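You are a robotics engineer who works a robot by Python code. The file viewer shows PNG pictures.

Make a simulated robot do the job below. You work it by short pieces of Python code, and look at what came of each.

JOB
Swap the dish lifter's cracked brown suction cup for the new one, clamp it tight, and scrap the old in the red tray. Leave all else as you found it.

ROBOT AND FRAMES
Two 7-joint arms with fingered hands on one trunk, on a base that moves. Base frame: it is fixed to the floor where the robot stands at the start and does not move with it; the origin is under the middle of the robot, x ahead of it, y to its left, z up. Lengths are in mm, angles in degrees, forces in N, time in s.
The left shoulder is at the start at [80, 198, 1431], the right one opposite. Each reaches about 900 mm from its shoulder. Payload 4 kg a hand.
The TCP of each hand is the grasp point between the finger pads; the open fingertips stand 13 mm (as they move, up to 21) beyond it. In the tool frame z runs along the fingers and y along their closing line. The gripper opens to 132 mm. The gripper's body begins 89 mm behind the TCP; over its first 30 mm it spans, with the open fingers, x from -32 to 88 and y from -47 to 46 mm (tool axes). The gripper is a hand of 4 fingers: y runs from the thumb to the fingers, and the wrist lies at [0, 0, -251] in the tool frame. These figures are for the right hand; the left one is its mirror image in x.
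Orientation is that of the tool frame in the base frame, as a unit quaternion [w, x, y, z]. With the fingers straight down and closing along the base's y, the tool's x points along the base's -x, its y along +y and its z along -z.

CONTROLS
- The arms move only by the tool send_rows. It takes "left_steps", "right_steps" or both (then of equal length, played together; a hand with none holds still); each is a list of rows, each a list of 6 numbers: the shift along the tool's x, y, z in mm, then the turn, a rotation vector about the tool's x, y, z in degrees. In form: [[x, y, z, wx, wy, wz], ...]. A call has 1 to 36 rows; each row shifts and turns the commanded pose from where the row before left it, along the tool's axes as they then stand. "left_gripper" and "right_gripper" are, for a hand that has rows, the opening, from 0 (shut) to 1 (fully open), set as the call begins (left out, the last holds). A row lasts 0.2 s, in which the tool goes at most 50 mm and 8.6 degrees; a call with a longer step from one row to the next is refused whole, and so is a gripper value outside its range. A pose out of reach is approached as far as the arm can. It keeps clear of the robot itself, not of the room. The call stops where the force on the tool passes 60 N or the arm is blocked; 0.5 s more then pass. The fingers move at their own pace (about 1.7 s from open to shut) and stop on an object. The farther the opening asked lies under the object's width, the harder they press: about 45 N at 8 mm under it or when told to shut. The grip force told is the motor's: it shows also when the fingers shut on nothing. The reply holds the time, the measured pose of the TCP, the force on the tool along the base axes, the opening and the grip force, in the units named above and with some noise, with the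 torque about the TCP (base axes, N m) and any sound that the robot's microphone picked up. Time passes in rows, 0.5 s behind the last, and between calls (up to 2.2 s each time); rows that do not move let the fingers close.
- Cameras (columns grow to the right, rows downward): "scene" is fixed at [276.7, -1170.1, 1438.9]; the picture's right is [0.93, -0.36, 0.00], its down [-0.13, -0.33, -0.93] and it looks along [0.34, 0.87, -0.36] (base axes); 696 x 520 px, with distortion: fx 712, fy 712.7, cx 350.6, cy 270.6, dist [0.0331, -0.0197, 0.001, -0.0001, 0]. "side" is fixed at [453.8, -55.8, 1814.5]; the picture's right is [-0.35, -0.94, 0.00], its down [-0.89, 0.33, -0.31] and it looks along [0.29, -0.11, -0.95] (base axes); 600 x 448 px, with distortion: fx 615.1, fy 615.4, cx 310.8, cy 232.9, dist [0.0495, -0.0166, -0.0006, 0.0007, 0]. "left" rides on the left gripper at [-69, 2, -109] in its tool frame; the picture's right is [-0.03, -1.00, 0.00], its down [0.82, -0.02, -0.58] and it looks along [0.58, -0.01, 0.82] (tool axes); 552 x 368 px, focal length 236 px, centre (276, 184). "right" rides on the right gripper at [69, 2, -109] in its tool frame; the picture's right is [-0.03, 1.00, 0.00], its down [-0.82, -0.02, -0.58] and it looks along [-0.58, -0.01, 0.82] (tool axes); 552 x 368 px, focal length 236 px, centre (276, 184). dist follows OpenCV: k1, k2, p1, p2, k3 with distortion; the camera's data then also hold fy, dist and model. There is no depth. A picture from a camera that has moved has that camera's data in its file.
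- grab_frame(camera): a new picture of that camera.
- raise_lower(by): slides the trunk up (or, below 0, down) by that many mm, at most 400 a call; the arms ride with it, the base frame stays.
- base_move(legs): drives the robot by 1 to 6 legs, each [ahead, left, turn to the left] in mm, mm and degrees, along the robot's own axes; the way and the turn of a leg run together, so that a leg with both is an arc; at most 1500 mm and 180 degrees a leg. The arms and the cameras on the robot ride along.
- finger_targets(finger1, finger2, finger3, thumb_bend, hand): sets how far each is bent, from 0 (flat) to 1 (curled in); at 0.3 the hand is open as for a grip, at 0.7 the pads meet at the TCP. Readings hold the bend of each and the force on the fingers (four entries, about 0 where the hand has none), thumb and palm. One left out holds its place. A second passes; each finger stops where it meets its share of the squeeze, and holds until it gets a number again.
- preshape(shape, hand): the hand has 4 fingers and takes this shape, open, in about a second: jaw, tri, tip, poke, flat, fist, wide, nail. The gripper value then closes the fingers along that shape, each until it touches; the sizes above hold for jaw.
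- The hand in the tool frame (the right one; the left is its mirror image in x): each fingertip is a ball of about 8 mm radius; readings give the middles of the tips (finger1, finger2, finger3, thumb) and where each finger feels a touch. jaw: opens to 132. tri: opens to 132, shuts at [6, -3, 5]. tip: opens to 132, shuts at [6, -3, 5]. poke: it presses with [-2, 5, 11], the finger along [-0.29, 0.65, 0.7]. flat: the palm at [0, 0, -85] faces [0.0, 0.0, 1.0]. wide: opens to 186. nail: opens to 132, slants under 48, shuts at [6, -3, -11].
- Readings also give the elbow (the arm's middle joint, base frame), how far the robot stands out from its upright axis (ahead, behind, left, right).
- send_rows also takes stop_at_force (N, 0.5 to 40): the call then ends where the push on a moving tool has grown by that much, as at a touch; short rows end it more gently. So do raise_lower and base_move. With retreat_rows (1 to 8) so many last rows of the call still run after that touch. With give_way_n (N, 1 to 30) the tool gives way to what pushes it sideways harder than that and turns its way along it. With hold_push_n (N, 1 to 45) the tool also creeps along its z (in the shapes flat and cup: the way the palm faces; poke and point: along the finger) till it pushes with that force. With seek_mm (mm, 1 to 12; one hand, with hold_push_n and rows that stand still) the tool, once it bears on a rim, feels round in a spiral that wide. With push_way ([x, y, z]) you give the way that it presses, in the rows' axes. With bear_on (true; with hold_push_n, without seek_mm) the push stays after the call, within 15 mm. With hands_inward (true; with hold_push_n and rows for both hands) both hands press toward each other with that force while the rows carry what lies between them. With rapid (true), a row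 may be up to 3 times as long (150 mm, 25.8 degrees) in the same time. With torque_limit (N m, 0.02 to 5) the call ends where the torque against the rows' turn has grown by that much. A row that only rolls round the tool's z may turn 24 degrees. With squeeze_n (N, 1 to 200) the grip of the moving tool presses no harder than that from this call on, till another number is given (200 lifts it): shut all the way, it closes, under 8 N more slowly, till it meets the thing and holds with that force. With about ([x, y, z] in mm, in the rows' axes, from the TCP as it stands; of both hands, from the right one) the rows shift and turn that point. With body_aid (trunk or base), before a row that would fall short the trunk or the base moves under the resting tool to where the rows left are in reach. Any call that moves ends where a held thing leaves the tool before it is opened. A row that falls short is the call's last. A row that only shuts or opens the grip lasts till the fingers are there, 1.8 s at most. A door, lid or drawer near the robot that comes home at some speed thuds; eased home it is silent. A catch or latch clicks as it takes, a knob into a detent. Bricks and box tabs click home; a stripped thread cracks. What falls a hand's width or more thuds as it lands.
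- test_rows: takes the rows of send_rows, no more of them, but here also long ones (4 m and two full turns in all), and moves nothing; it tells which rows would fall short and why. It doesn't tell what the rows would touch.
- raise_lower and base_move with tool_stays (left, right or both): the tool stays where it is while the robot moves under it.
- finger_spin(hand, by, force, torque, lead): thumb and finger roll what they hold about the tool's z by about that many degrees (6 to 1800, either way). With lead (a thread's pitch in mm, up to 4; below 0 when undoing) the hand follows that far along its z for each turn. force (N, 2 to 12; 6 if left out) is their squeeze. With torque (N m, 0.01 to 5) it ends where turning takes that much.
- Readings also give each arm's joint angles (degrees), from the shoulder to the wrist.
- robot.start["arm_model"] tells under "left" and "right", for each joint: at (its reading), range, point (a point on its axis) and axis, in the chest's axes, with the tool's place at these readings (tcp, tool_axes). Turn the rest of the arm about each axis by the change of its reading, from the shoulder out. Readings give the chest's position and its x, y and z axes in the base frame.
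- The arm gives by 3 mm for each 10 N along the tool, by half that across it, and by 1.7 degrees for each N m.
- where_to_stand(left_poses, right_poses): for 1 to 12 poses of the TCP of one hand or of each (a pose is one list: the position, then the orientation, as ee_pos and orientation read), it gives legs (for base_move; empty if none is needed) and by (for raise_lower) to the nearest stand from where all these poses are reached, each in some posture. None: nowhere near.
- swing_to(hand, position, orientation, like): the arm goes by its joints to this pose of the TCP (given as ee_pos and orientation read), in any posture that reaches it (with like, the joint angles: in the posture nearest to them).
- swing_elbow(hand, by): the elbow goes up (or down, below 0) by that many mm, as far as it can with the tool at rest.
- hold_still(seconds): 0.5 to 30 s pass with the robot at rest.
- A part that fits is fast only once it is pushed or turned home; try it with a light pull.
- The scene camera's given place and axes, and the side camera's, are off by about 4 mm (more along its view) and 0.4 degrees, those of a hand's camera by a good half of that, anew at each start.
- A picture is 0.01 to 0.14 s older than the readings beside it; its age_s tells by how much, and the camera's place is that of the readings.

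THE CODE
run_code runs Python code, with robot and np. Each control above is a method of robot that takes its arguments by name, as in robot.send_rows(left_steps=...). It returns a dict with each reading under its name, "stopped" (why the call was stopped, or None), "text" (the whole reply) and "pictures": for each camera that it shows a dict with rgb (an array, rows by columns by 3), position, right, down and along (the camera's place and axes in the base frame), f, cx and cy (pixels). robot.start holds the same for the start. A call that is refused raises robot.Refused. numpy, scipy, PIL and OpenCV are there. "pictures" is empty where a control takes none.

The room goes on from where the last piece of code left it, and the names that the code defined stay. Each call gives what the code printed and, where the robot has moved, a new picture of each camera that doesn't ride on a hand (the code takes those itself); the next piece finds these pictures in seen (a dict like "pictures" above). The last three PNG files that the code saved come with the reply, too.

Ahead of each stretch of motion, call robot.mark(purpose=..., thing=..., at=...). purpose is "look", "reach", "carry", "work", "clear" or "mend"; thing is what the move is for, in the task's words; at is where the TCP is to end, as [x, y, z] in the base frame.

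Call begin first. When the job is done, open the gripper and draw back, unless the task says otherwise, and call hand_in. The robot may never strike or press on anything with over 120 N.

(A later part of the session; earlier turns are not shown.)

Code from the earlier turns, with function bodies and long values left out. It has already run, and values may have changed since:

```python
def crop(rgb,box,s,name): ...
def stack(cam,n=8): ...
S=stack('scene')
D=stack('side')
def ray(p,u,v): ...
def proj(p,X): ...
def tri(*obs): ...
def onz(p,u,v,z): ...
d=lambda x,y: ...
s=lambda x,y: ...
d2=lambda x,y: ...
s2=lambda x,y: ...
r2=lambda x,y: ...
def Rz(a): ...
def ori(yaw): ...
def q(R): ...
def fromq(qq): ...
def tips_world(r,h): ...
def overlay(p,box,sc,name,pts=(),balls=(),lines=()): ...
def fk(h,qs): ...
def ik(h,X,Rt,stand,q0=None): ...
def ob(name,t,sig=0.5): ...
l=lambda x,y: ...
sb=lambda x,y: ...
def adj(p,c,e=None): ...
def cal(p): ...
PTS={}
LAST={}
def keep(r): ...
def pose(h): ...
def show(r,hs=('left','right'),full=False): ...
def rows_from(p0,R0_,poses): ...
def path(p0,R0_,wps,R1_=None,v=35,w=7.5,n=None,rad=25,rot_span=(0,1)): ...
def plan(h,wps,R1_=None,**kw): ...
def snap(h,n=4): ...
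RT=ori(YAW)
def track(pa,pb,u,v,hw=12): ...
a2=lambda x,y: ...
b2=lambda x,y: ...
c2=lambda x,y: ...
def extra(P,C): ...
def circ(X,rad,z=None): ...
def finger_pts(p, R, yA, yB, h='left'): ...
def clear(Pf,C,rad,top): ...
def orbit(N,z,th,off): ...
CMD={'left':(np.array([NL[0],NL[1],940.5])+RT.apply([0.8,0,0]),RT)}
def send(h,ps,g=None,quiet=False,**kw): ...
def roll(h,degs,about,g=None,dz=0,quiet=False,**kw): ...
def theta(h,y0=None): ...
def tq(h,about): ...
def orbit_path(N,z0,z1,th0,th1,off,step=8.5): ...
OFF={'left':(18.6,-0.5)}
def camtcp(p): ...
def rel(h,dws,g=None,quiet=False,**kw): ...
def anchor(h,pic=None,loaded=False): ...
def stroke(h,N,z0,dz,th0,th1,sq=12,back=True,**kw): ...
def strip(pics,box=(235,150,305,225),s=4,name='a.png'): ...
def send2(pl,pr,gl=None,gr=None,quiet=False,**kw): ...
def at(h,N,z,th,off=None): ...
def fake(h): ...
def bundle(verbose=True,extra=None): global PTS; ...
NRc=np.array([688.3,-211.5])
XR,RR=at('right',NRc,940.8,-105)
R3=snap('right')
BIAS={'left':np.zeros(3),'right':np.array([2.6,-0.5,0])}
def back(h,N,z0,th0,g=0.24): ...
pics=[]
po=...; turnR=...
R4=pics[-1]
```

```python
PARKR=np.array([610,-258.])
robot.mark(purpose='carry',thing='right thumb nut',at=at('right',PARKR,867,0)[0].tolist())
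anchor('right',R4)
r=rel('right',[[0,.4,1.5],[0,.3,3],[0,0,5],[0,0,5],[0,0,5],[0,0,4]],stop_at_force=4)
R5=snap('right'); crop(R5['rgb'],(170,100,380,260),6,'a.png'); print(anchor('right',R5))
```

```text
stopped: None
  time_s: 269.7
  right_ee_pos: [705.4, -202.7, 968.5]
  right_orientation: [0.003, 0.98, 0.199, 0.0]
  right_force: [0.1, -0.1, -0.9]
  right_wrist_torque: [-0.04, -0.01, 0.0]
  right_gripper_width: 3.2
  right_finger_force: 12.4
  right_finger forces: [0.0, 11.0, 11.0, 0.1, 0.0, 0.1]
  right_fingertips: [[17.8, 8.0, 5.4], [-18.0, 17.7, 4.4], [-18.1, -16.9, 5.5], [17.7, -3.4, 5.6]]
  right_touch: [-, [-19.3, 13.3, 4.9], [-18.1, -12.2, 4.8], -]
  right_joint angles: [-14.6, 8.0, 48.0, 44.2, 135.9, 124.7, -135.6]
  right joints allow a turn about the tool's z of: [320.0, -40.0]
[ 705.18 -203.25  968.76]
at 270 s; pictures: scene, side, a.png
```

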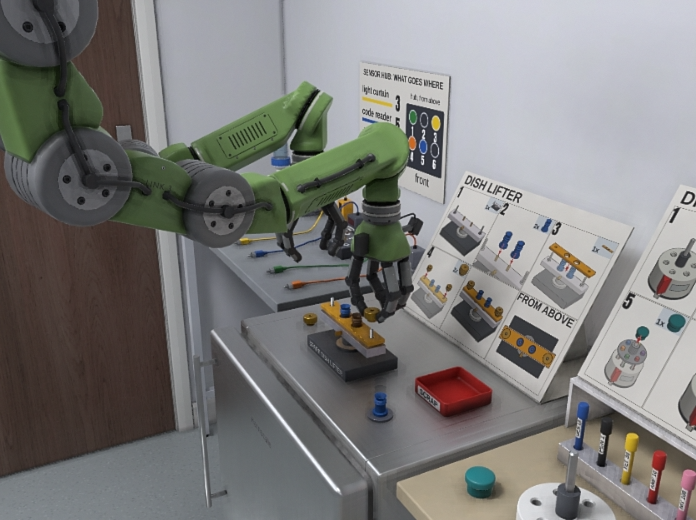

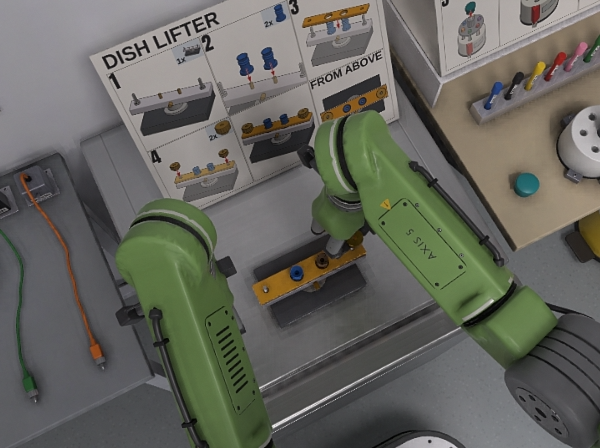

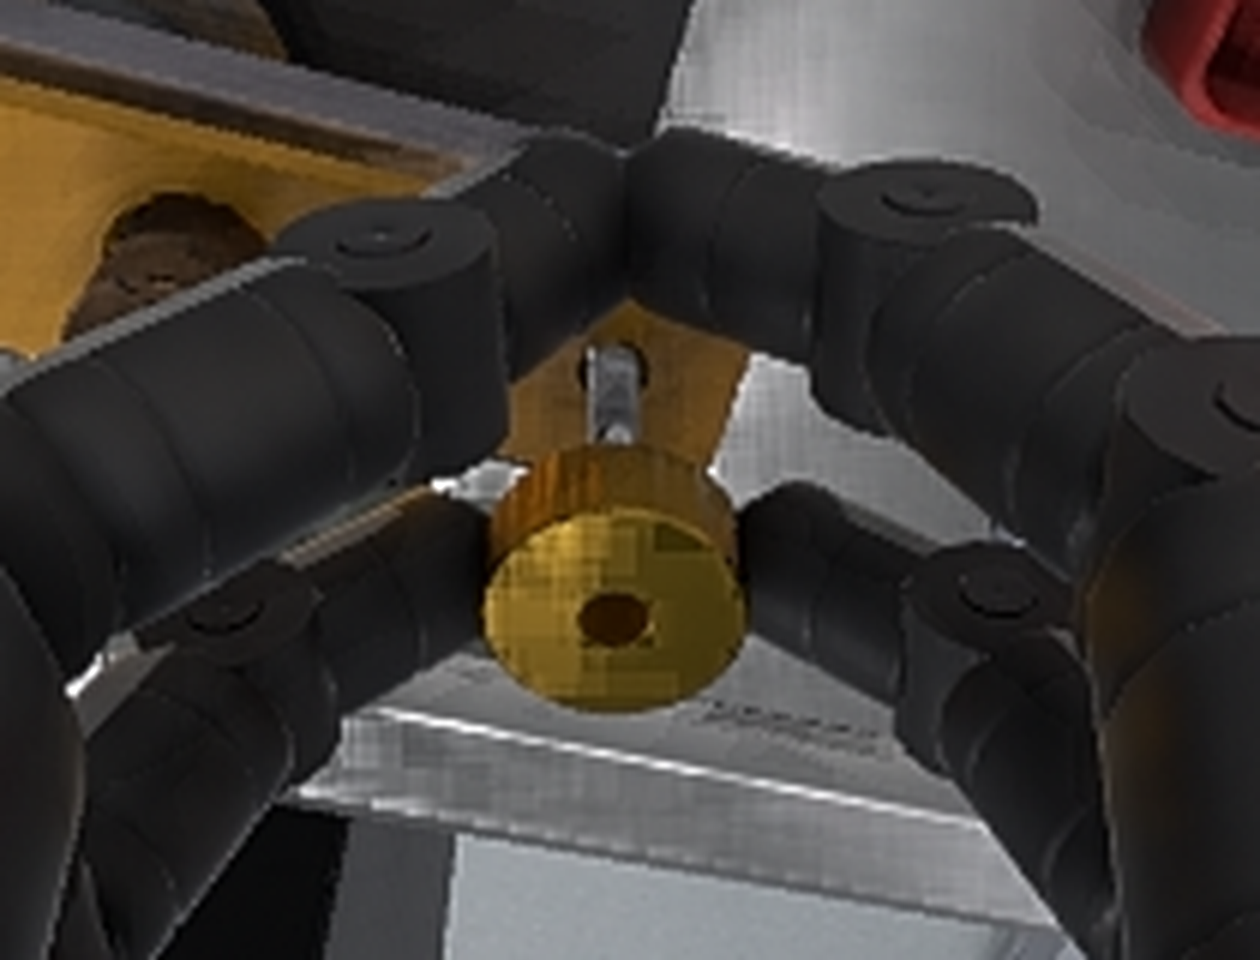

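```python
def go(h,wps,R1_=None,g=None,kw={},quiet=False,**pk):
    ps=path(*CMD[h],wps,R1_,**pk)
    t=robot.test_rows(**{h+'_steps':rows_from(*CMD[h],ps)})['text']
    if 'every row is in reach' not in t: print(t); raise RuntimeError('reach')
    return send(h,ps,g=g,quiet=quiet,**kw)
XR,RR=at('right',PARKR,876,0)
r=go('right',[XR+[0,0,97],XR],RR,rad=40,rot_span=(0,0.75),w=8.2)
if not r['stopped']:
    R6=snap('right',2); crop(R6['rgb'],(0,0,552,368),2,'a.png')
    r=rel('right',[[0,0,-2.5]]*2+[[0,0,-1.5]]*7,stop_at_force=2.5)
    print(anchor('right'))
```

```text
stopped: None
  time_s: 274.4
  right_ee_pos: [612.6, -277.4, 876.1]
  right_orientation: [0.0, 0.748, -0.663, -0.001]
  right_force: [-0.6, 0.2, -0.7]
  right_wrist_torque: [0.04, -0.02, 0.0]
  right_gripper_width: 3.2
  right_finger_force: 12.0
  right_finger forces: [0.1, 11.1, 11.0, 0.0, 0.1, 0.1]
  right_fingertips: [[17.8, 8.0, 5.4], [-18.0, 17.7, 4.4], [-18.1, -16.9, 5.5], [17.7, -3.4, 5.6]]
  right_touch: [-, [-18.7, 12.5, 4.6], [-16.9, -12.2, 4.8], -]
  right_joint angles: [-8.8, -9.6, 32.3, 74.4, 139.2, 119.9, -32.4]
  right joints allow a turn about the tool's z of: [200.0, -140.0]
stopped: stopped in row 9 (right hand): the force on the tool changed by as much as was asked; the commanded pose now lies on the row's line, as far along as the tool got
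  time_s: 276.7
  right_ee_pos: [613.3, -276.0, 865.7]
  right_orientation: [0.0, 0.748, -0.663, -0.001]
  right_force: [-0.2, -0.4, -1.5]
  right_wrist_torque: [0.03, 0.04, 0.02]
  right_gripper_width: 3.3
  right_finger_force: 11.9
  right_finger forces: [0.1, 11.6, 11.5, 0.0, 0.0, 0.0]
  right_fingertips: [[17.8, 8.0, 5.4], [-18.0, 17.7, 4.4], [-18.1, -16.9, 5.5], [17.7, -3.4, 5.6]]
  right_touch: [-, [-19.5, 12.7, 5.0], [-18.2, -12.3, 4.8], -]
  right_joint angles: [-9.0, -8.6, 30.7, 73.5, 140.6, 117.5, -30.9]
  right joints allow a turn about the tool's z of: [200.0, -140.0]
  stopped in row 9 (right hand): the force on the tool changed by as much as was asked; the commanded pose now lies on the row's line, as far along as the tool got
[ 613.52 -276.15  866.24]
at 277 s; pictures: scene, side, a.png
```

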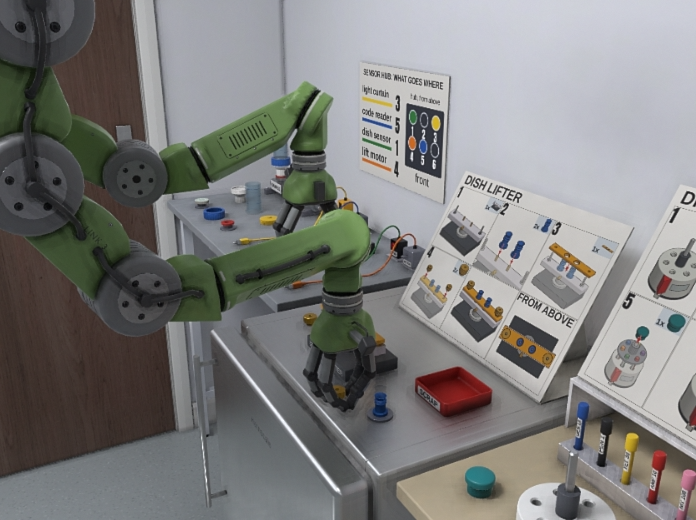

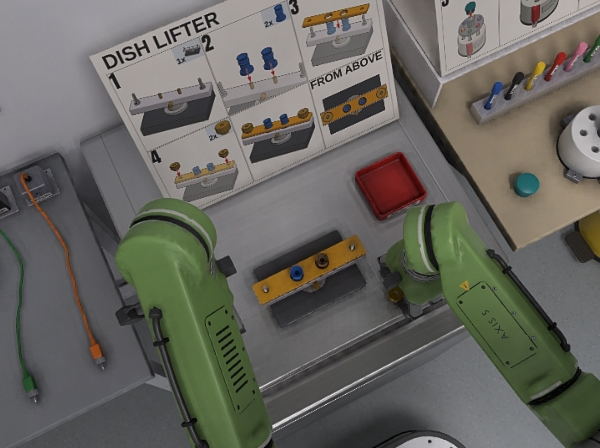

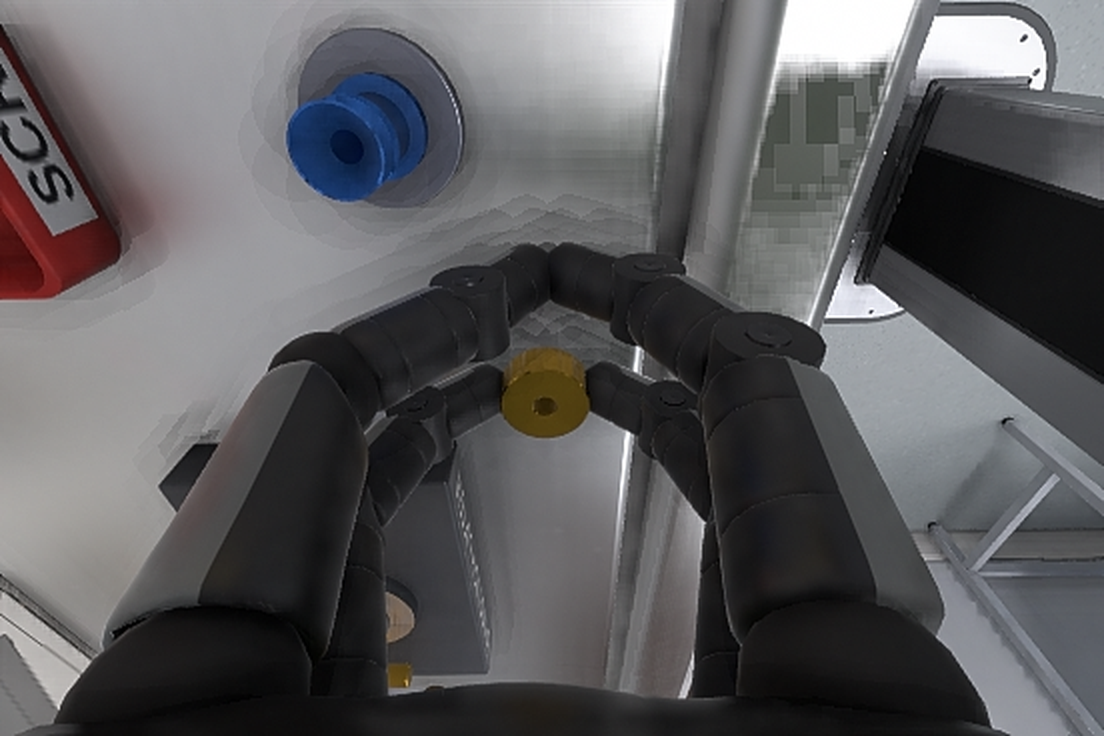

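```python
PARKR_pose=CMD['right']; R7=snap('right')
D2=stack('side'); D2['cam']='side'
for n,(u,v) in {'baseFL':(240+330/8,215+895/8),'baseFR':(240+1012/8,215+545/8),'blue':(240+451/8,215+455/8),'brown':(240+656/8,215+355/8),'baseBL':(240+110/8,215+445/8),'barFL':(240+172/8,215+714/8)}.items(): print(n,track(D,D2,u,v,5)-[u,v])
crop(D2['rgb'],(240,215,380,335),8,'a.png')
def zs(p,xy,uv):
    o,dd=ray(p,*uv); t=np.dot(np.array(xy)-o[:2],dd[:2])/dd[:2].dot(dd[:2]); return o+t*dd
c=cal(R3); top=onz(c,170+432/6,100+412/6,922.3); print(top, zs(c,top[:2],(170+437/6,100+381/6)))
for z in(912,914,916): print(z,onz(c,170+440/6,100+345/6,z))
c=cal(S); 
for uv in((680,590),(680,625),(672,648),(672,725)): print(uv,zs(c,PTS['barFR'][:2],s(*uv)[1:]))
crop(R7['rgb'],(120,0,260,130),8,'b.png')
crop(S['rgb'],(365,385,395,425),24,'c.png')
```

```text
baseFL [-33.86 109.2 ]
baseFR [123.99  54.26]
blue [-0.02 -0.25]
brown [ 0.11 -0.24]
baseBL [ 0.16 -0.22]
barFL [-71.23  68.88]
[ 675.4  -227.87  922.3 ] [ 675.31 -228.05  916.02]
912 [ 673.17 -227.63  912.  ]
914 [ 672.13 -227.13  914.  ]
916 [ 671.1  -226.63  916.  ]
(680, 590) [ 674.55 -228.6   921.44]
(680, 625) [ 674.6  -228.62  915.21]
(672, 648) [ 673.46 -228.14  911.09]
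(672, 725) [ 673.57 -228.19  897.27]
at 277 s; pictures: a.png, b.png, c.png
```

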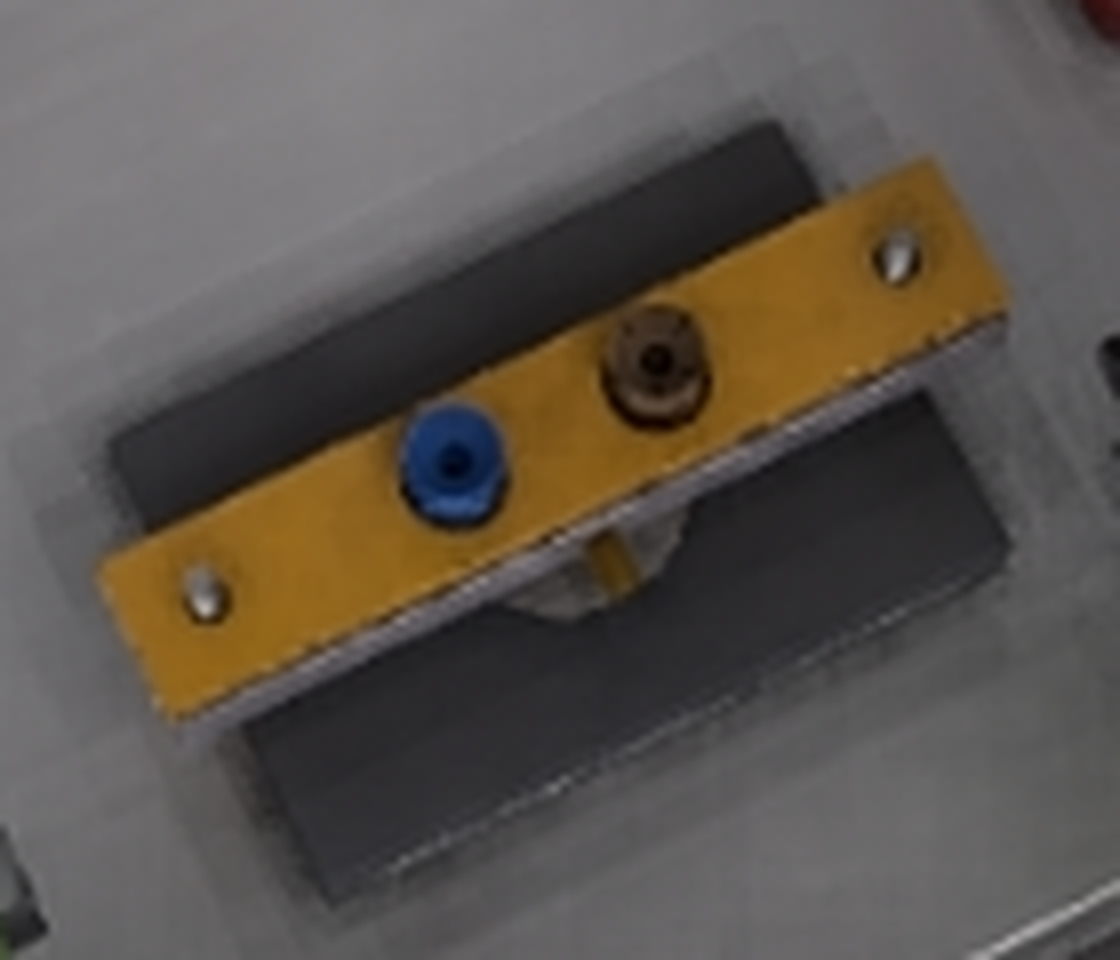

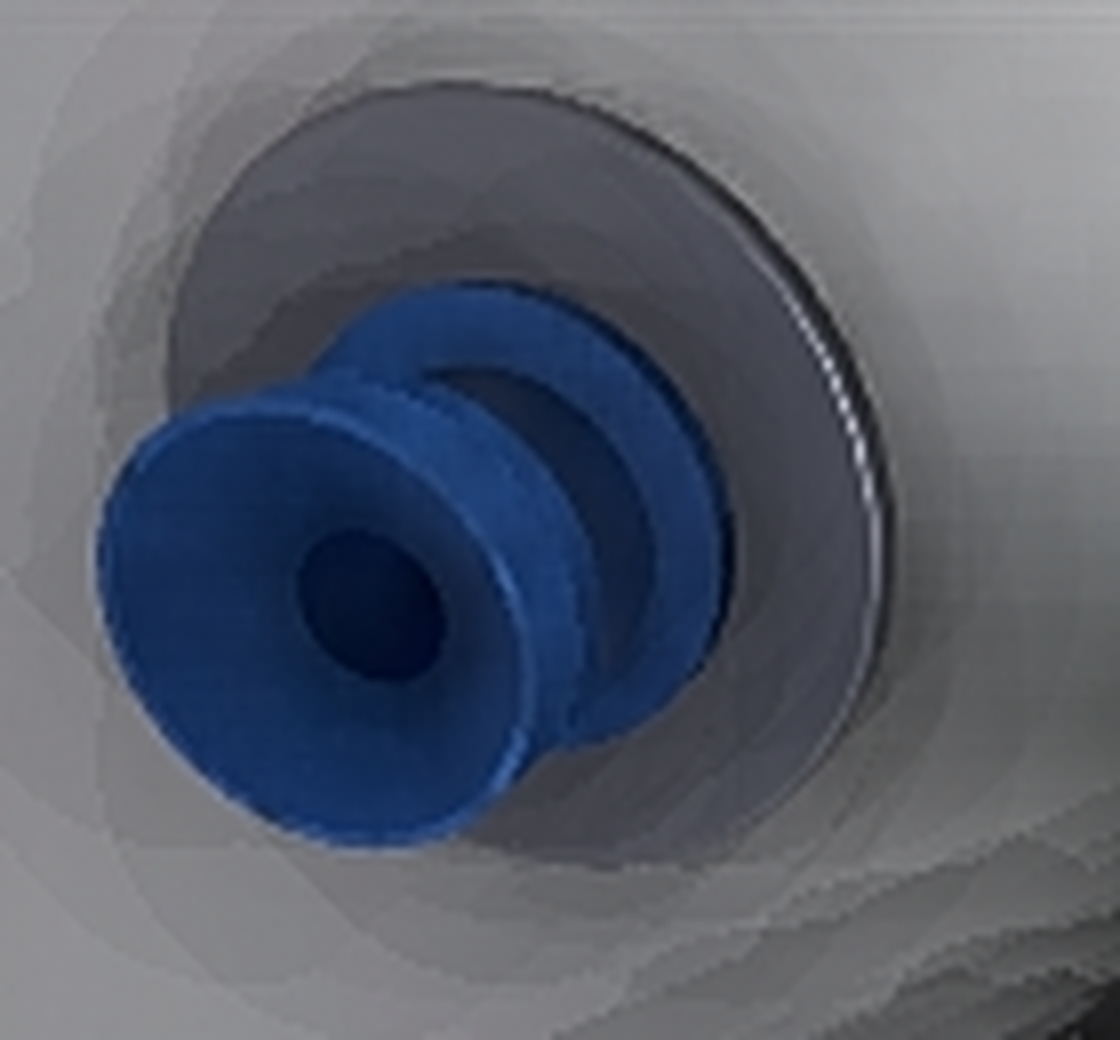

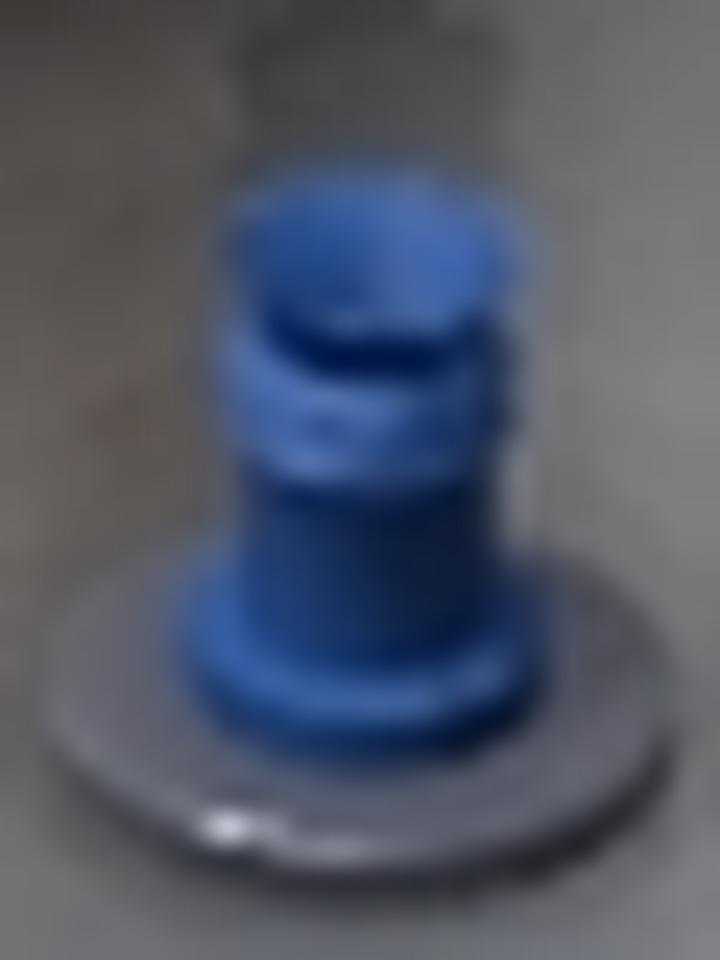

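```python
anchor('left'); anchor('right',R7)
BC=(PTS['nutL']+PTS['nutR'])/2; print(BC)
pr=[CMD['right']]*3+path(*CMD['right'],[CMD['right'][0]+[0,0,70],[668,-315,985]],RT,rad=35,n=10)
XB=np.array([BC[0],BC[1],962.])
pl=[CMD['left']]*3+path(*CMD['left'],[XB+[0,0,30],XB],RT,rad=30,n=11)
robot.mark(purpose='reach',thing='clamp bar',at=[BC[0],BC[1],924.7])
r=send2(pl,pr,gl=0.34,gr=0.26,squeeze_n=200)
L17=snap('left'); R8=snap('right'); print(anchor('left',L17),anchor('right',R8))
overlay(cal(L17),(170,0,380,260),4,'a.png',pts=[PTS[k] for k in('blue','brown','barFL','barBL','barFR','barBR')],balls=[(X,7) for X in tips_world(LAST,'left')]); crop(R8['rgb'],(0,0,552,368),2,'b.png')
```

```text
[ 680.17 -139.51  941.12]
stopped: None
  time_s: 281.2
  left_ee_pos: [680.3, -140.1, 963.2]
  left_orientation: [0.002, 0.747, -0.665, 0.002]
  left_force: [0.2, -0.1, 0.3]
  left_wrist_torque: [-0.01, 0.01, 0.0]
  left_gripper_width: 45.5
  left_finger_force: 0.1
  left_finger forces: [0.1, 0.1, 0.0, 0.0, 0.0, 0.0]
  left_fingertips: [[-18.3, 30.0, 5.0], [18.6, 30.1, 5.1], [18.3, -30.0, 5.5], [-17.6, -30.6, 4.4]]
  left_joint angles: [-24.4, 19.9, 21.6, 63.2, 132.0, 131.9, -23.7]
  right_ee_pos: [666.9, -315.9, 986.2]
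  right_orientation: [-0.002, 0.746, -0.666, 0.0]
  right_force: [-0.1, -0.7, 1.0]
  right_wrist_torque: [0.01, -0.01, -0.04]
  right_gripper_width: 35.5
  right_finger_force: 0.1
  right_finger forces: [0.1, 0.0, 0.0, 0.0, 0.0, 0.0]
  right_fingertips: [[17.4, 24.9, 4.6], [-17.9, 25.1, 5.1], [-18.2, -25.1, 5.4], [18.2, -24.9, 4.8]]
  right_joint angles: [-1.9, -5.6, 48.4, 67.5, 124.5, 142.2, -53.6]
  left joints allow a turn about the tool's z of: [150.0, -200.0]
  right joints allow a turn about the tool's z of: [240.0, -130.0]
[ 679.51 -139.75  962.8 ] [ 666.94 -315.24  986.05]
at 281 s; pictures: scene, side, a.png, b.png
```

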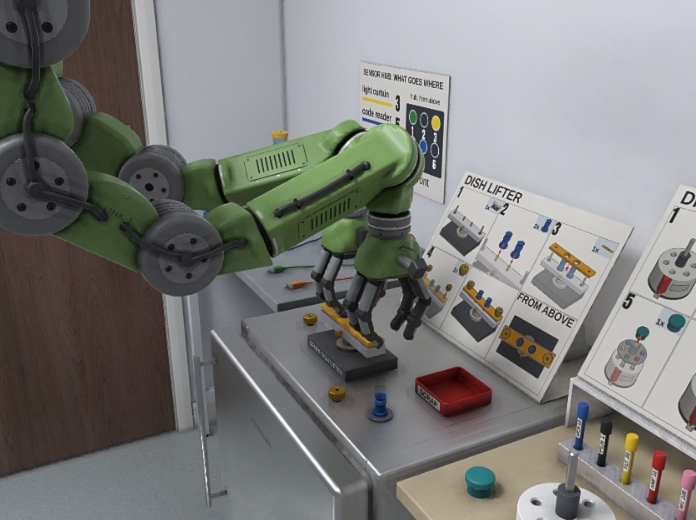

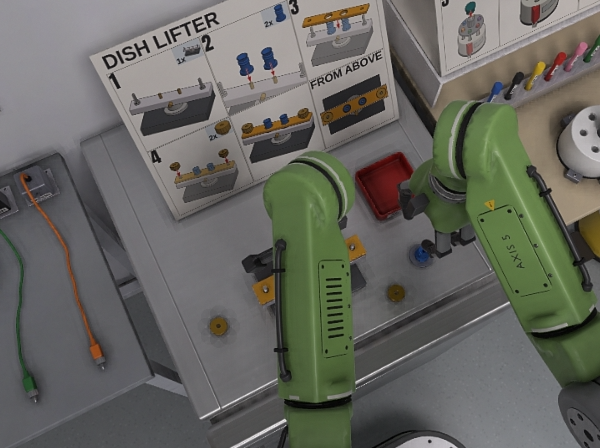

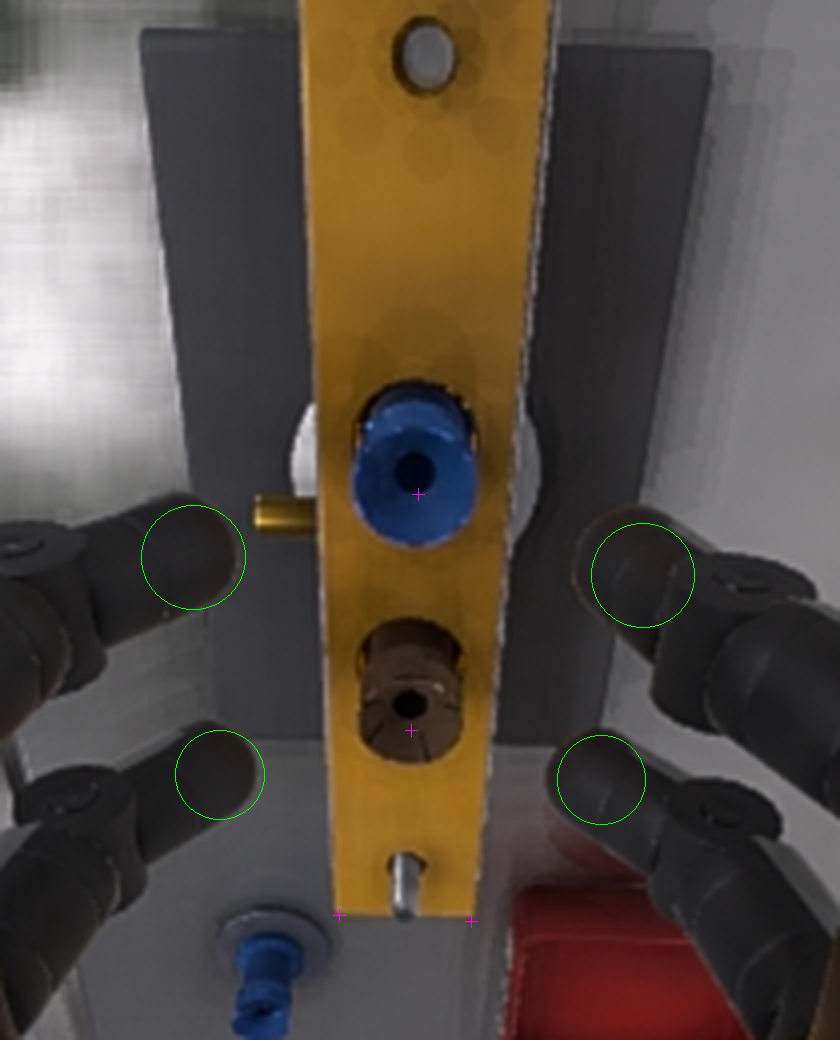

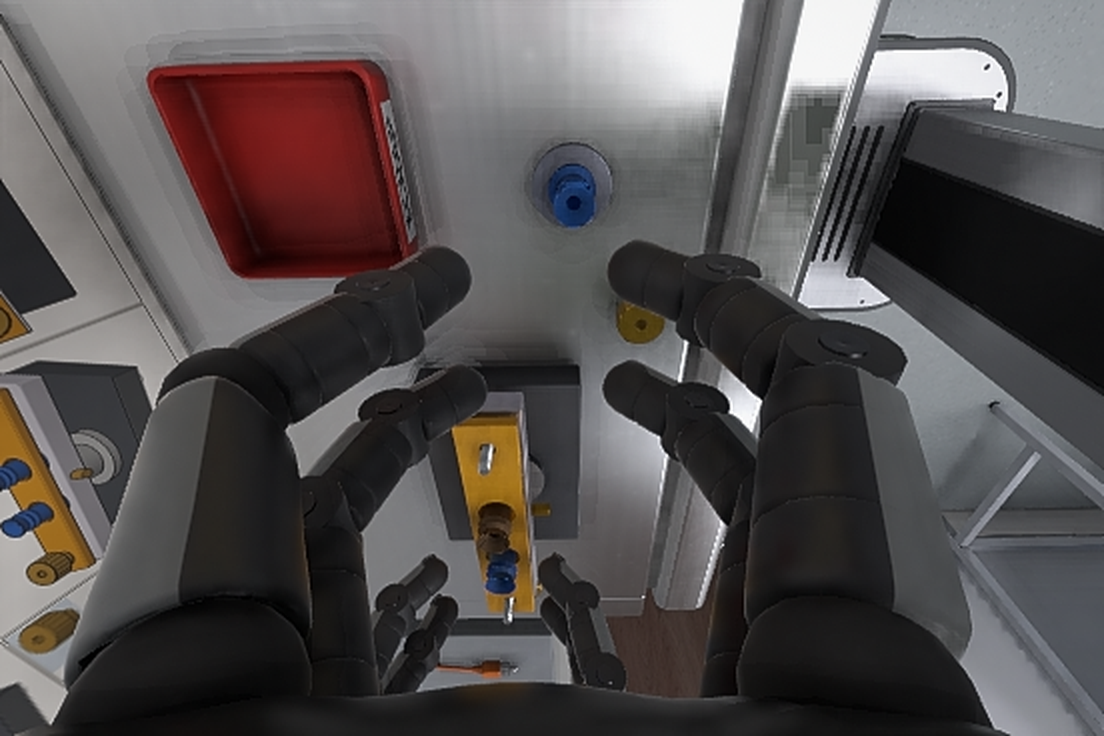

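```python
XB=np.array([BC[0],BC[1],924.7])
pl=path(*CMD['left'],[XB],RT,n=6)
r=send2(pl,[CMD['right']],quiet=True); show(r,('left',))
L18=snap('left'); R9=snap('right'); S2=stack('scene',4); S2['cam']='scene'; print(anchor('left',L18))
TWb=tips_world(LAST,'left')
overlay(cal(L18),(170,100,380,260),5,'a.png',pts=[PTS[k] for k in('blue','brown')],balls=[(X,7) for X in TWb])
overlay(cal(R9),(190,240,320,330),8,'b.png',pts=[PTS[k] for k in('blue','brown','barFL','barBL','barFR','barBR')],balls=[(X,7) for X in TWb])
```

```text
stopped: None
  time_s: 282.6
  left_ee_pos: [680.8, -139.6, 923.7]
  left_orientation: [-0.001, 0.744, -0.668, -0.001]
  left_force: [-0.4, 0.0, 0.3]
  left_wrist_torque: [0.03, 0.0, 0.04]
  left_gripper_width: 45.5
  left_finger_force: 0.1
  left_finger forces: [0.0, 0.1, 0.1, 0.1, 0.1, 0.1]
  left_fingertips: [[-18.3, 30.0, 5.0], [18.6, 30.1, 5.1], [18.3, -30.0, 5.5], [-17.6, -30.6, 4.4]]
  left_joint angles: [-24.5, 21.8, 16.1, 60.9, 137.5, 122.4, -18.2]
  left joints allow a turn about the tool's z of: [160.0, -190.0]
  right joints allow a turn about the tool's z of: [240.0, -130.0]
[ 680.79 -139.36  924.06]
at 283 s; pictures: scene, side, a.png, b.png
```

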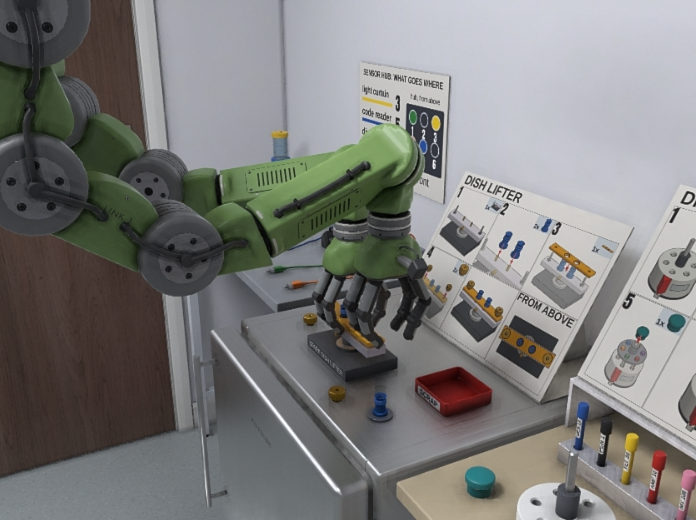

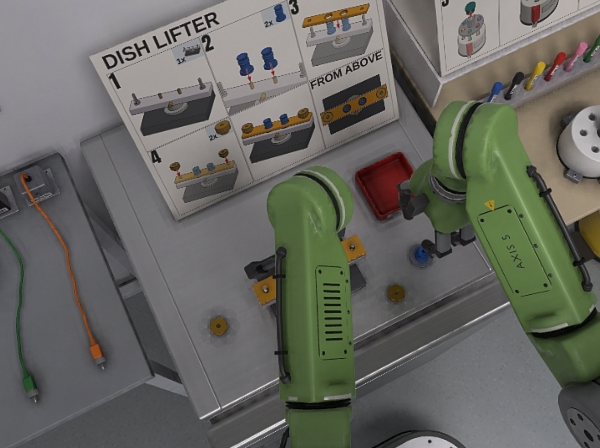

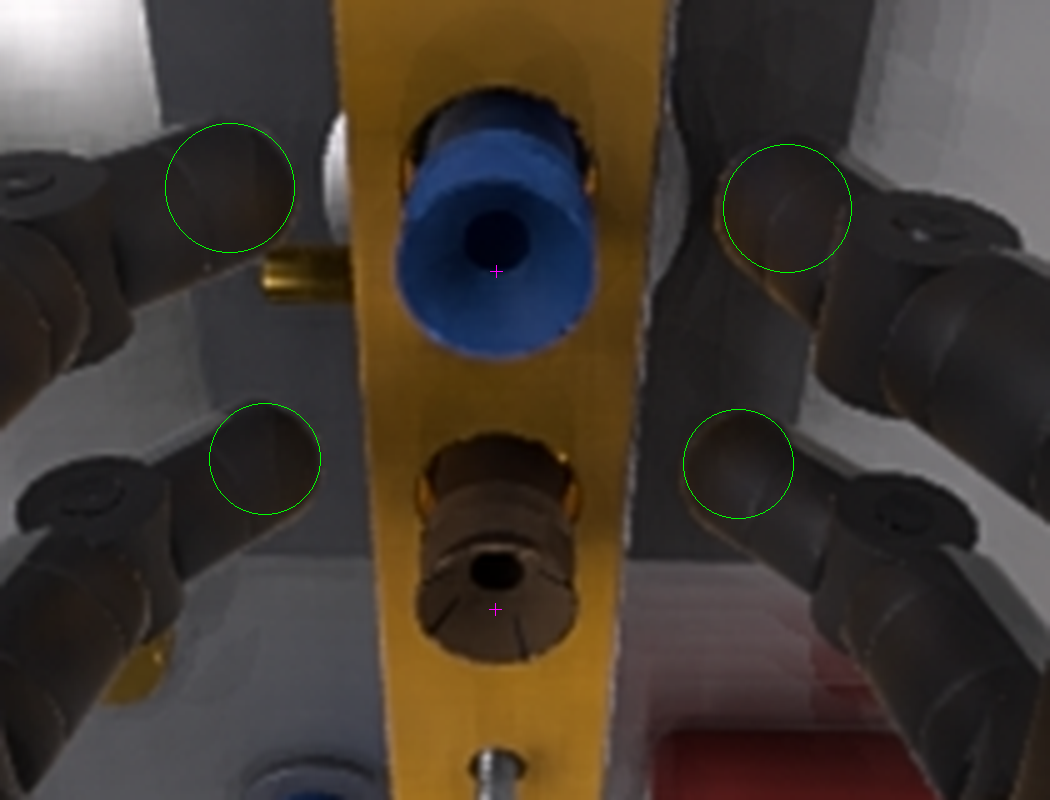

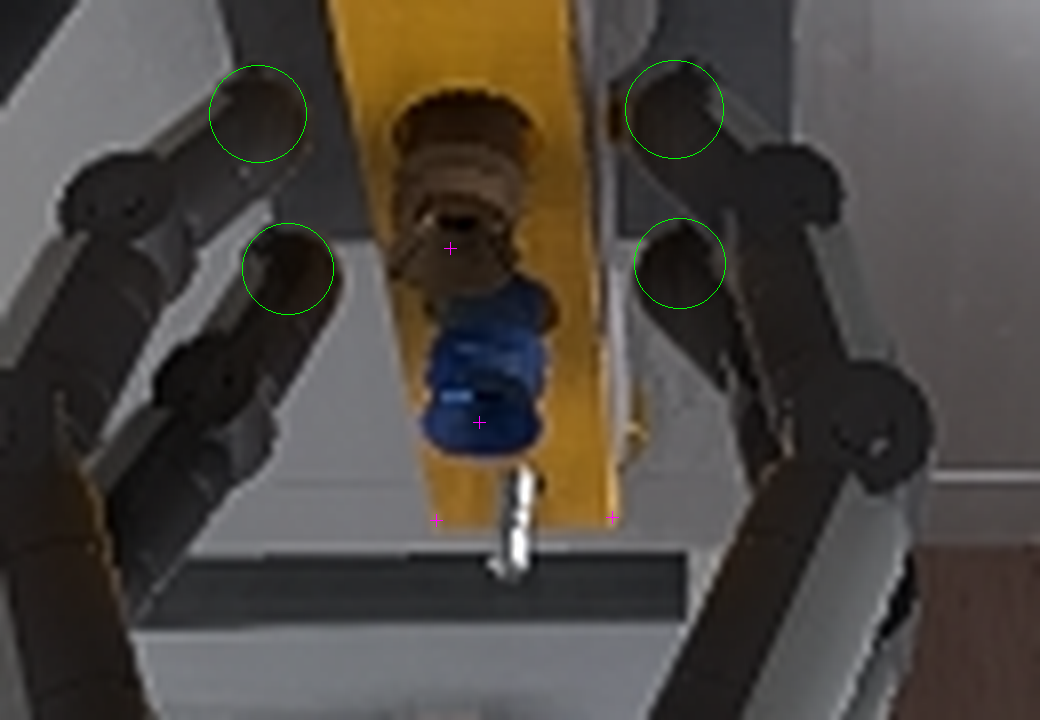

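```python
robot.mark(purpose='work',thing='clamp bar',at=[BC[0],BC[1],924.5])
pl=[(CMD['left'][0]+[-.5,0,.3],RT)]*4
r=send2(pl,[CMD['right']],gl=0,quiet=True,squeeze_n=24); show(r,('left',))
L19=snap('left'); print(anchor('left',L19)); crop(L19['rgb'],(170,0,380,300),4,'a.png'); BARpose=CMD['left']
```

```text
stopped: None
  time_s: 283.9
  left_ee_pos: [680.4, -139.1, 925.4]
  left_orientation: [-0.001, 0.747, -0.665, -0.002]
  left_force: [0.7, 0.1, 0.2]
  left_mean force: [-0.01, 0.29, 0.26]
  left_wrist_torque: [0.0, -0.02, -0.01]
  left_gripper_width: 28.1
  left_finger_force: 24.0
  left_finger forces: [21.0, 21.1, 20.3, 0.0, 21.7, 0.1]
  left_fingertips: [[-18.8, 21.7, 4.6], [17.2, 21.7, 5.0], [18.1, -20.8, 3.6], [-18.0, -20.4, 5.5]]
  left_touch: [[-17.6, 16.1, 4.5], [17.8, 16.3, 4.0], [18.5, -15.8, 3.7], [-18.3, -16.0, 4.9]]
  left_joint angles: [-24.5, 21.7, 16.1, 60.9, 137.5, 122.4, -17.6]
  left joints allow a turn about the tool's z of: [160.0, -190.0]
  right joints allow a turn about the tool's z of: [240.0, -130.0]
[ 680.69 -138.32  924.92]
at 284 s; pictures: scene, side, a.png
```

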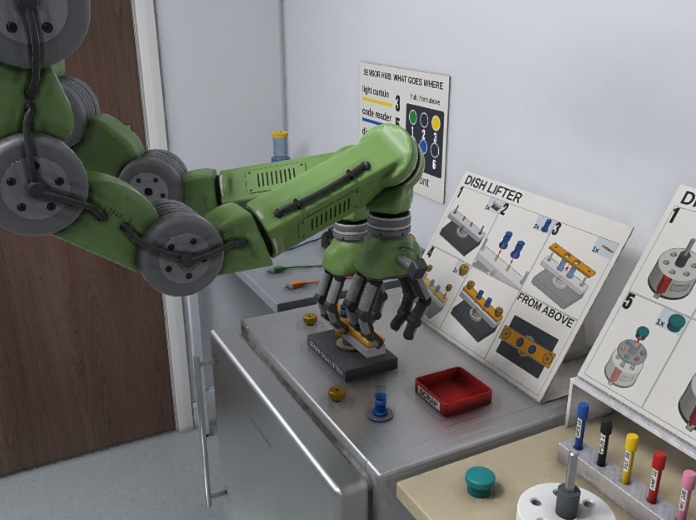

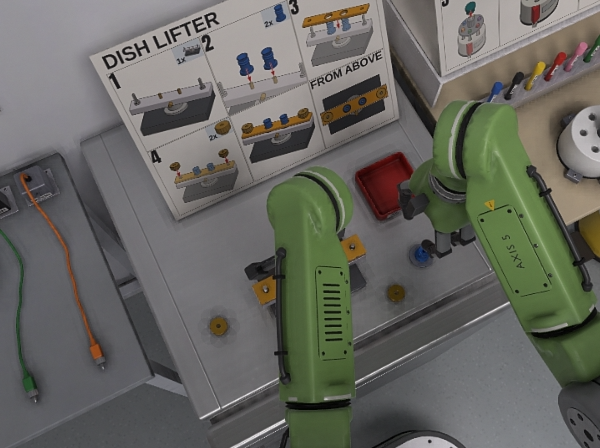

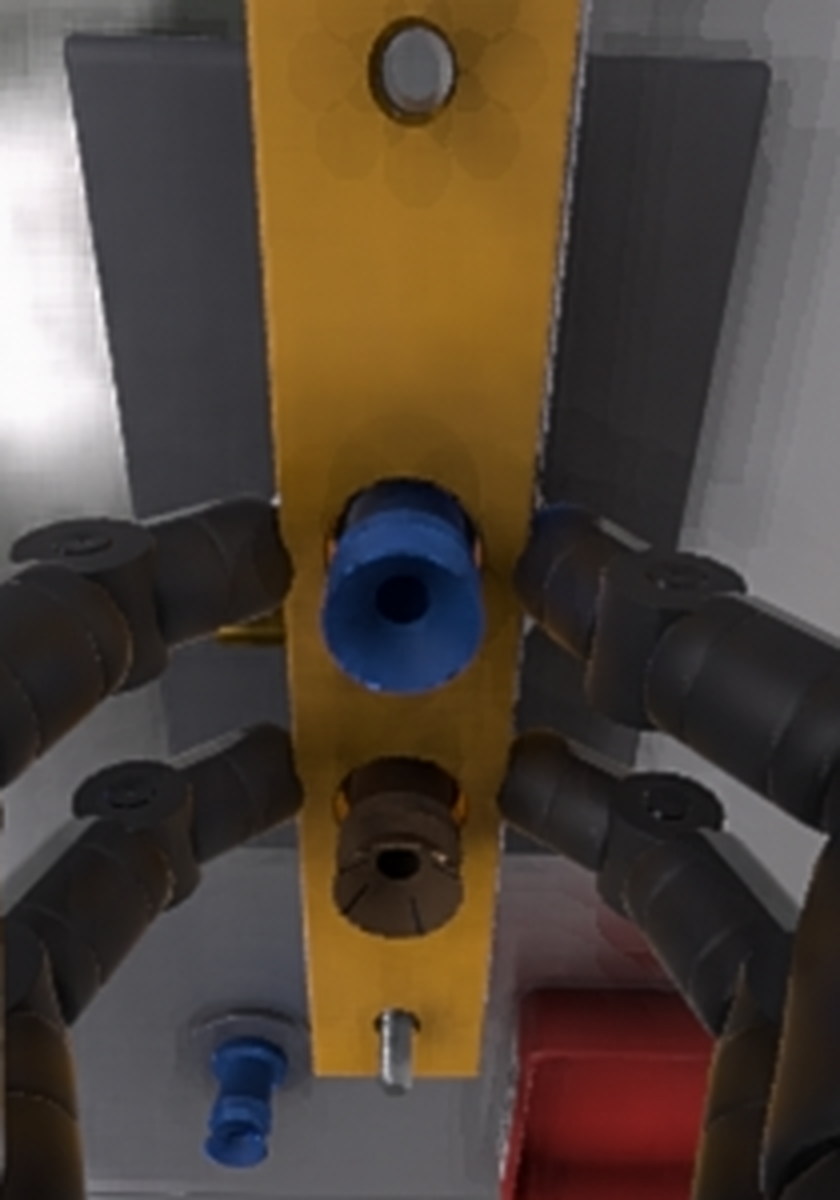

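```python
robot.mark(purpose='carry',thing='clamp bar',at=[668,-10,985])
pl=[(BARpose[0]+[0,0,z],BARpose[1]) for z in (2,6,11,16,21,26,31,35)]
r=send2(pl,[CMD['right']],quiet=True,stop_at_force=6); show(r,('left',))
L20=snap('left'); print(anchor('left',L20)); crop(L20['rgb'],(170,0,380,300),4,'a.png'); BARup=CMD['left']
R10=snap('right'); crop(R10['rgb'],(190,180,320,330),7,'b.png')
```

```text
stopped: None
  time_s: 286.1
  left_ee_pos: [679.1, -139.9, 960.0]
  left_orientation: [-0.001, 0.747, -0.665, -0.002]
  left_force: [1.1, -0.2, -0.6]
  left_wrist_torque: [0.01, 0.01, -0.01]
  left_gripper_width: 28.4
  left_finger_force: 24.0
  left_finger forces: [21.7, 21.8, 20.8, 0.1, 22.6, 0.0]
  left_fingertips: [[-18.8, 21.7, 4.6], [17.8, 20.8, 5.3], [18.8, -19.3, 3.3], [-18.4, -20.6, 3.8]]
  left_touch: [[-17.8, 16.5, 4.3], [18.7, 15.6, 5.3], [17.7, -16.4, 4.4], [-18.0, -16.2, 4.3]]
  left_joint angles: [-24.4, 19.9, 21.3, 62.9, 132.0, 131.1, -23.2]
  left joints allow a turn about the tool's z of: [150.0, -190.0]
  right joints allow a turn about the tool's z of: [240.0, -130.0]
[ 679.73 -139.11  959.99]
at 286 s; pictures: scene, side, a.png, b.png
```

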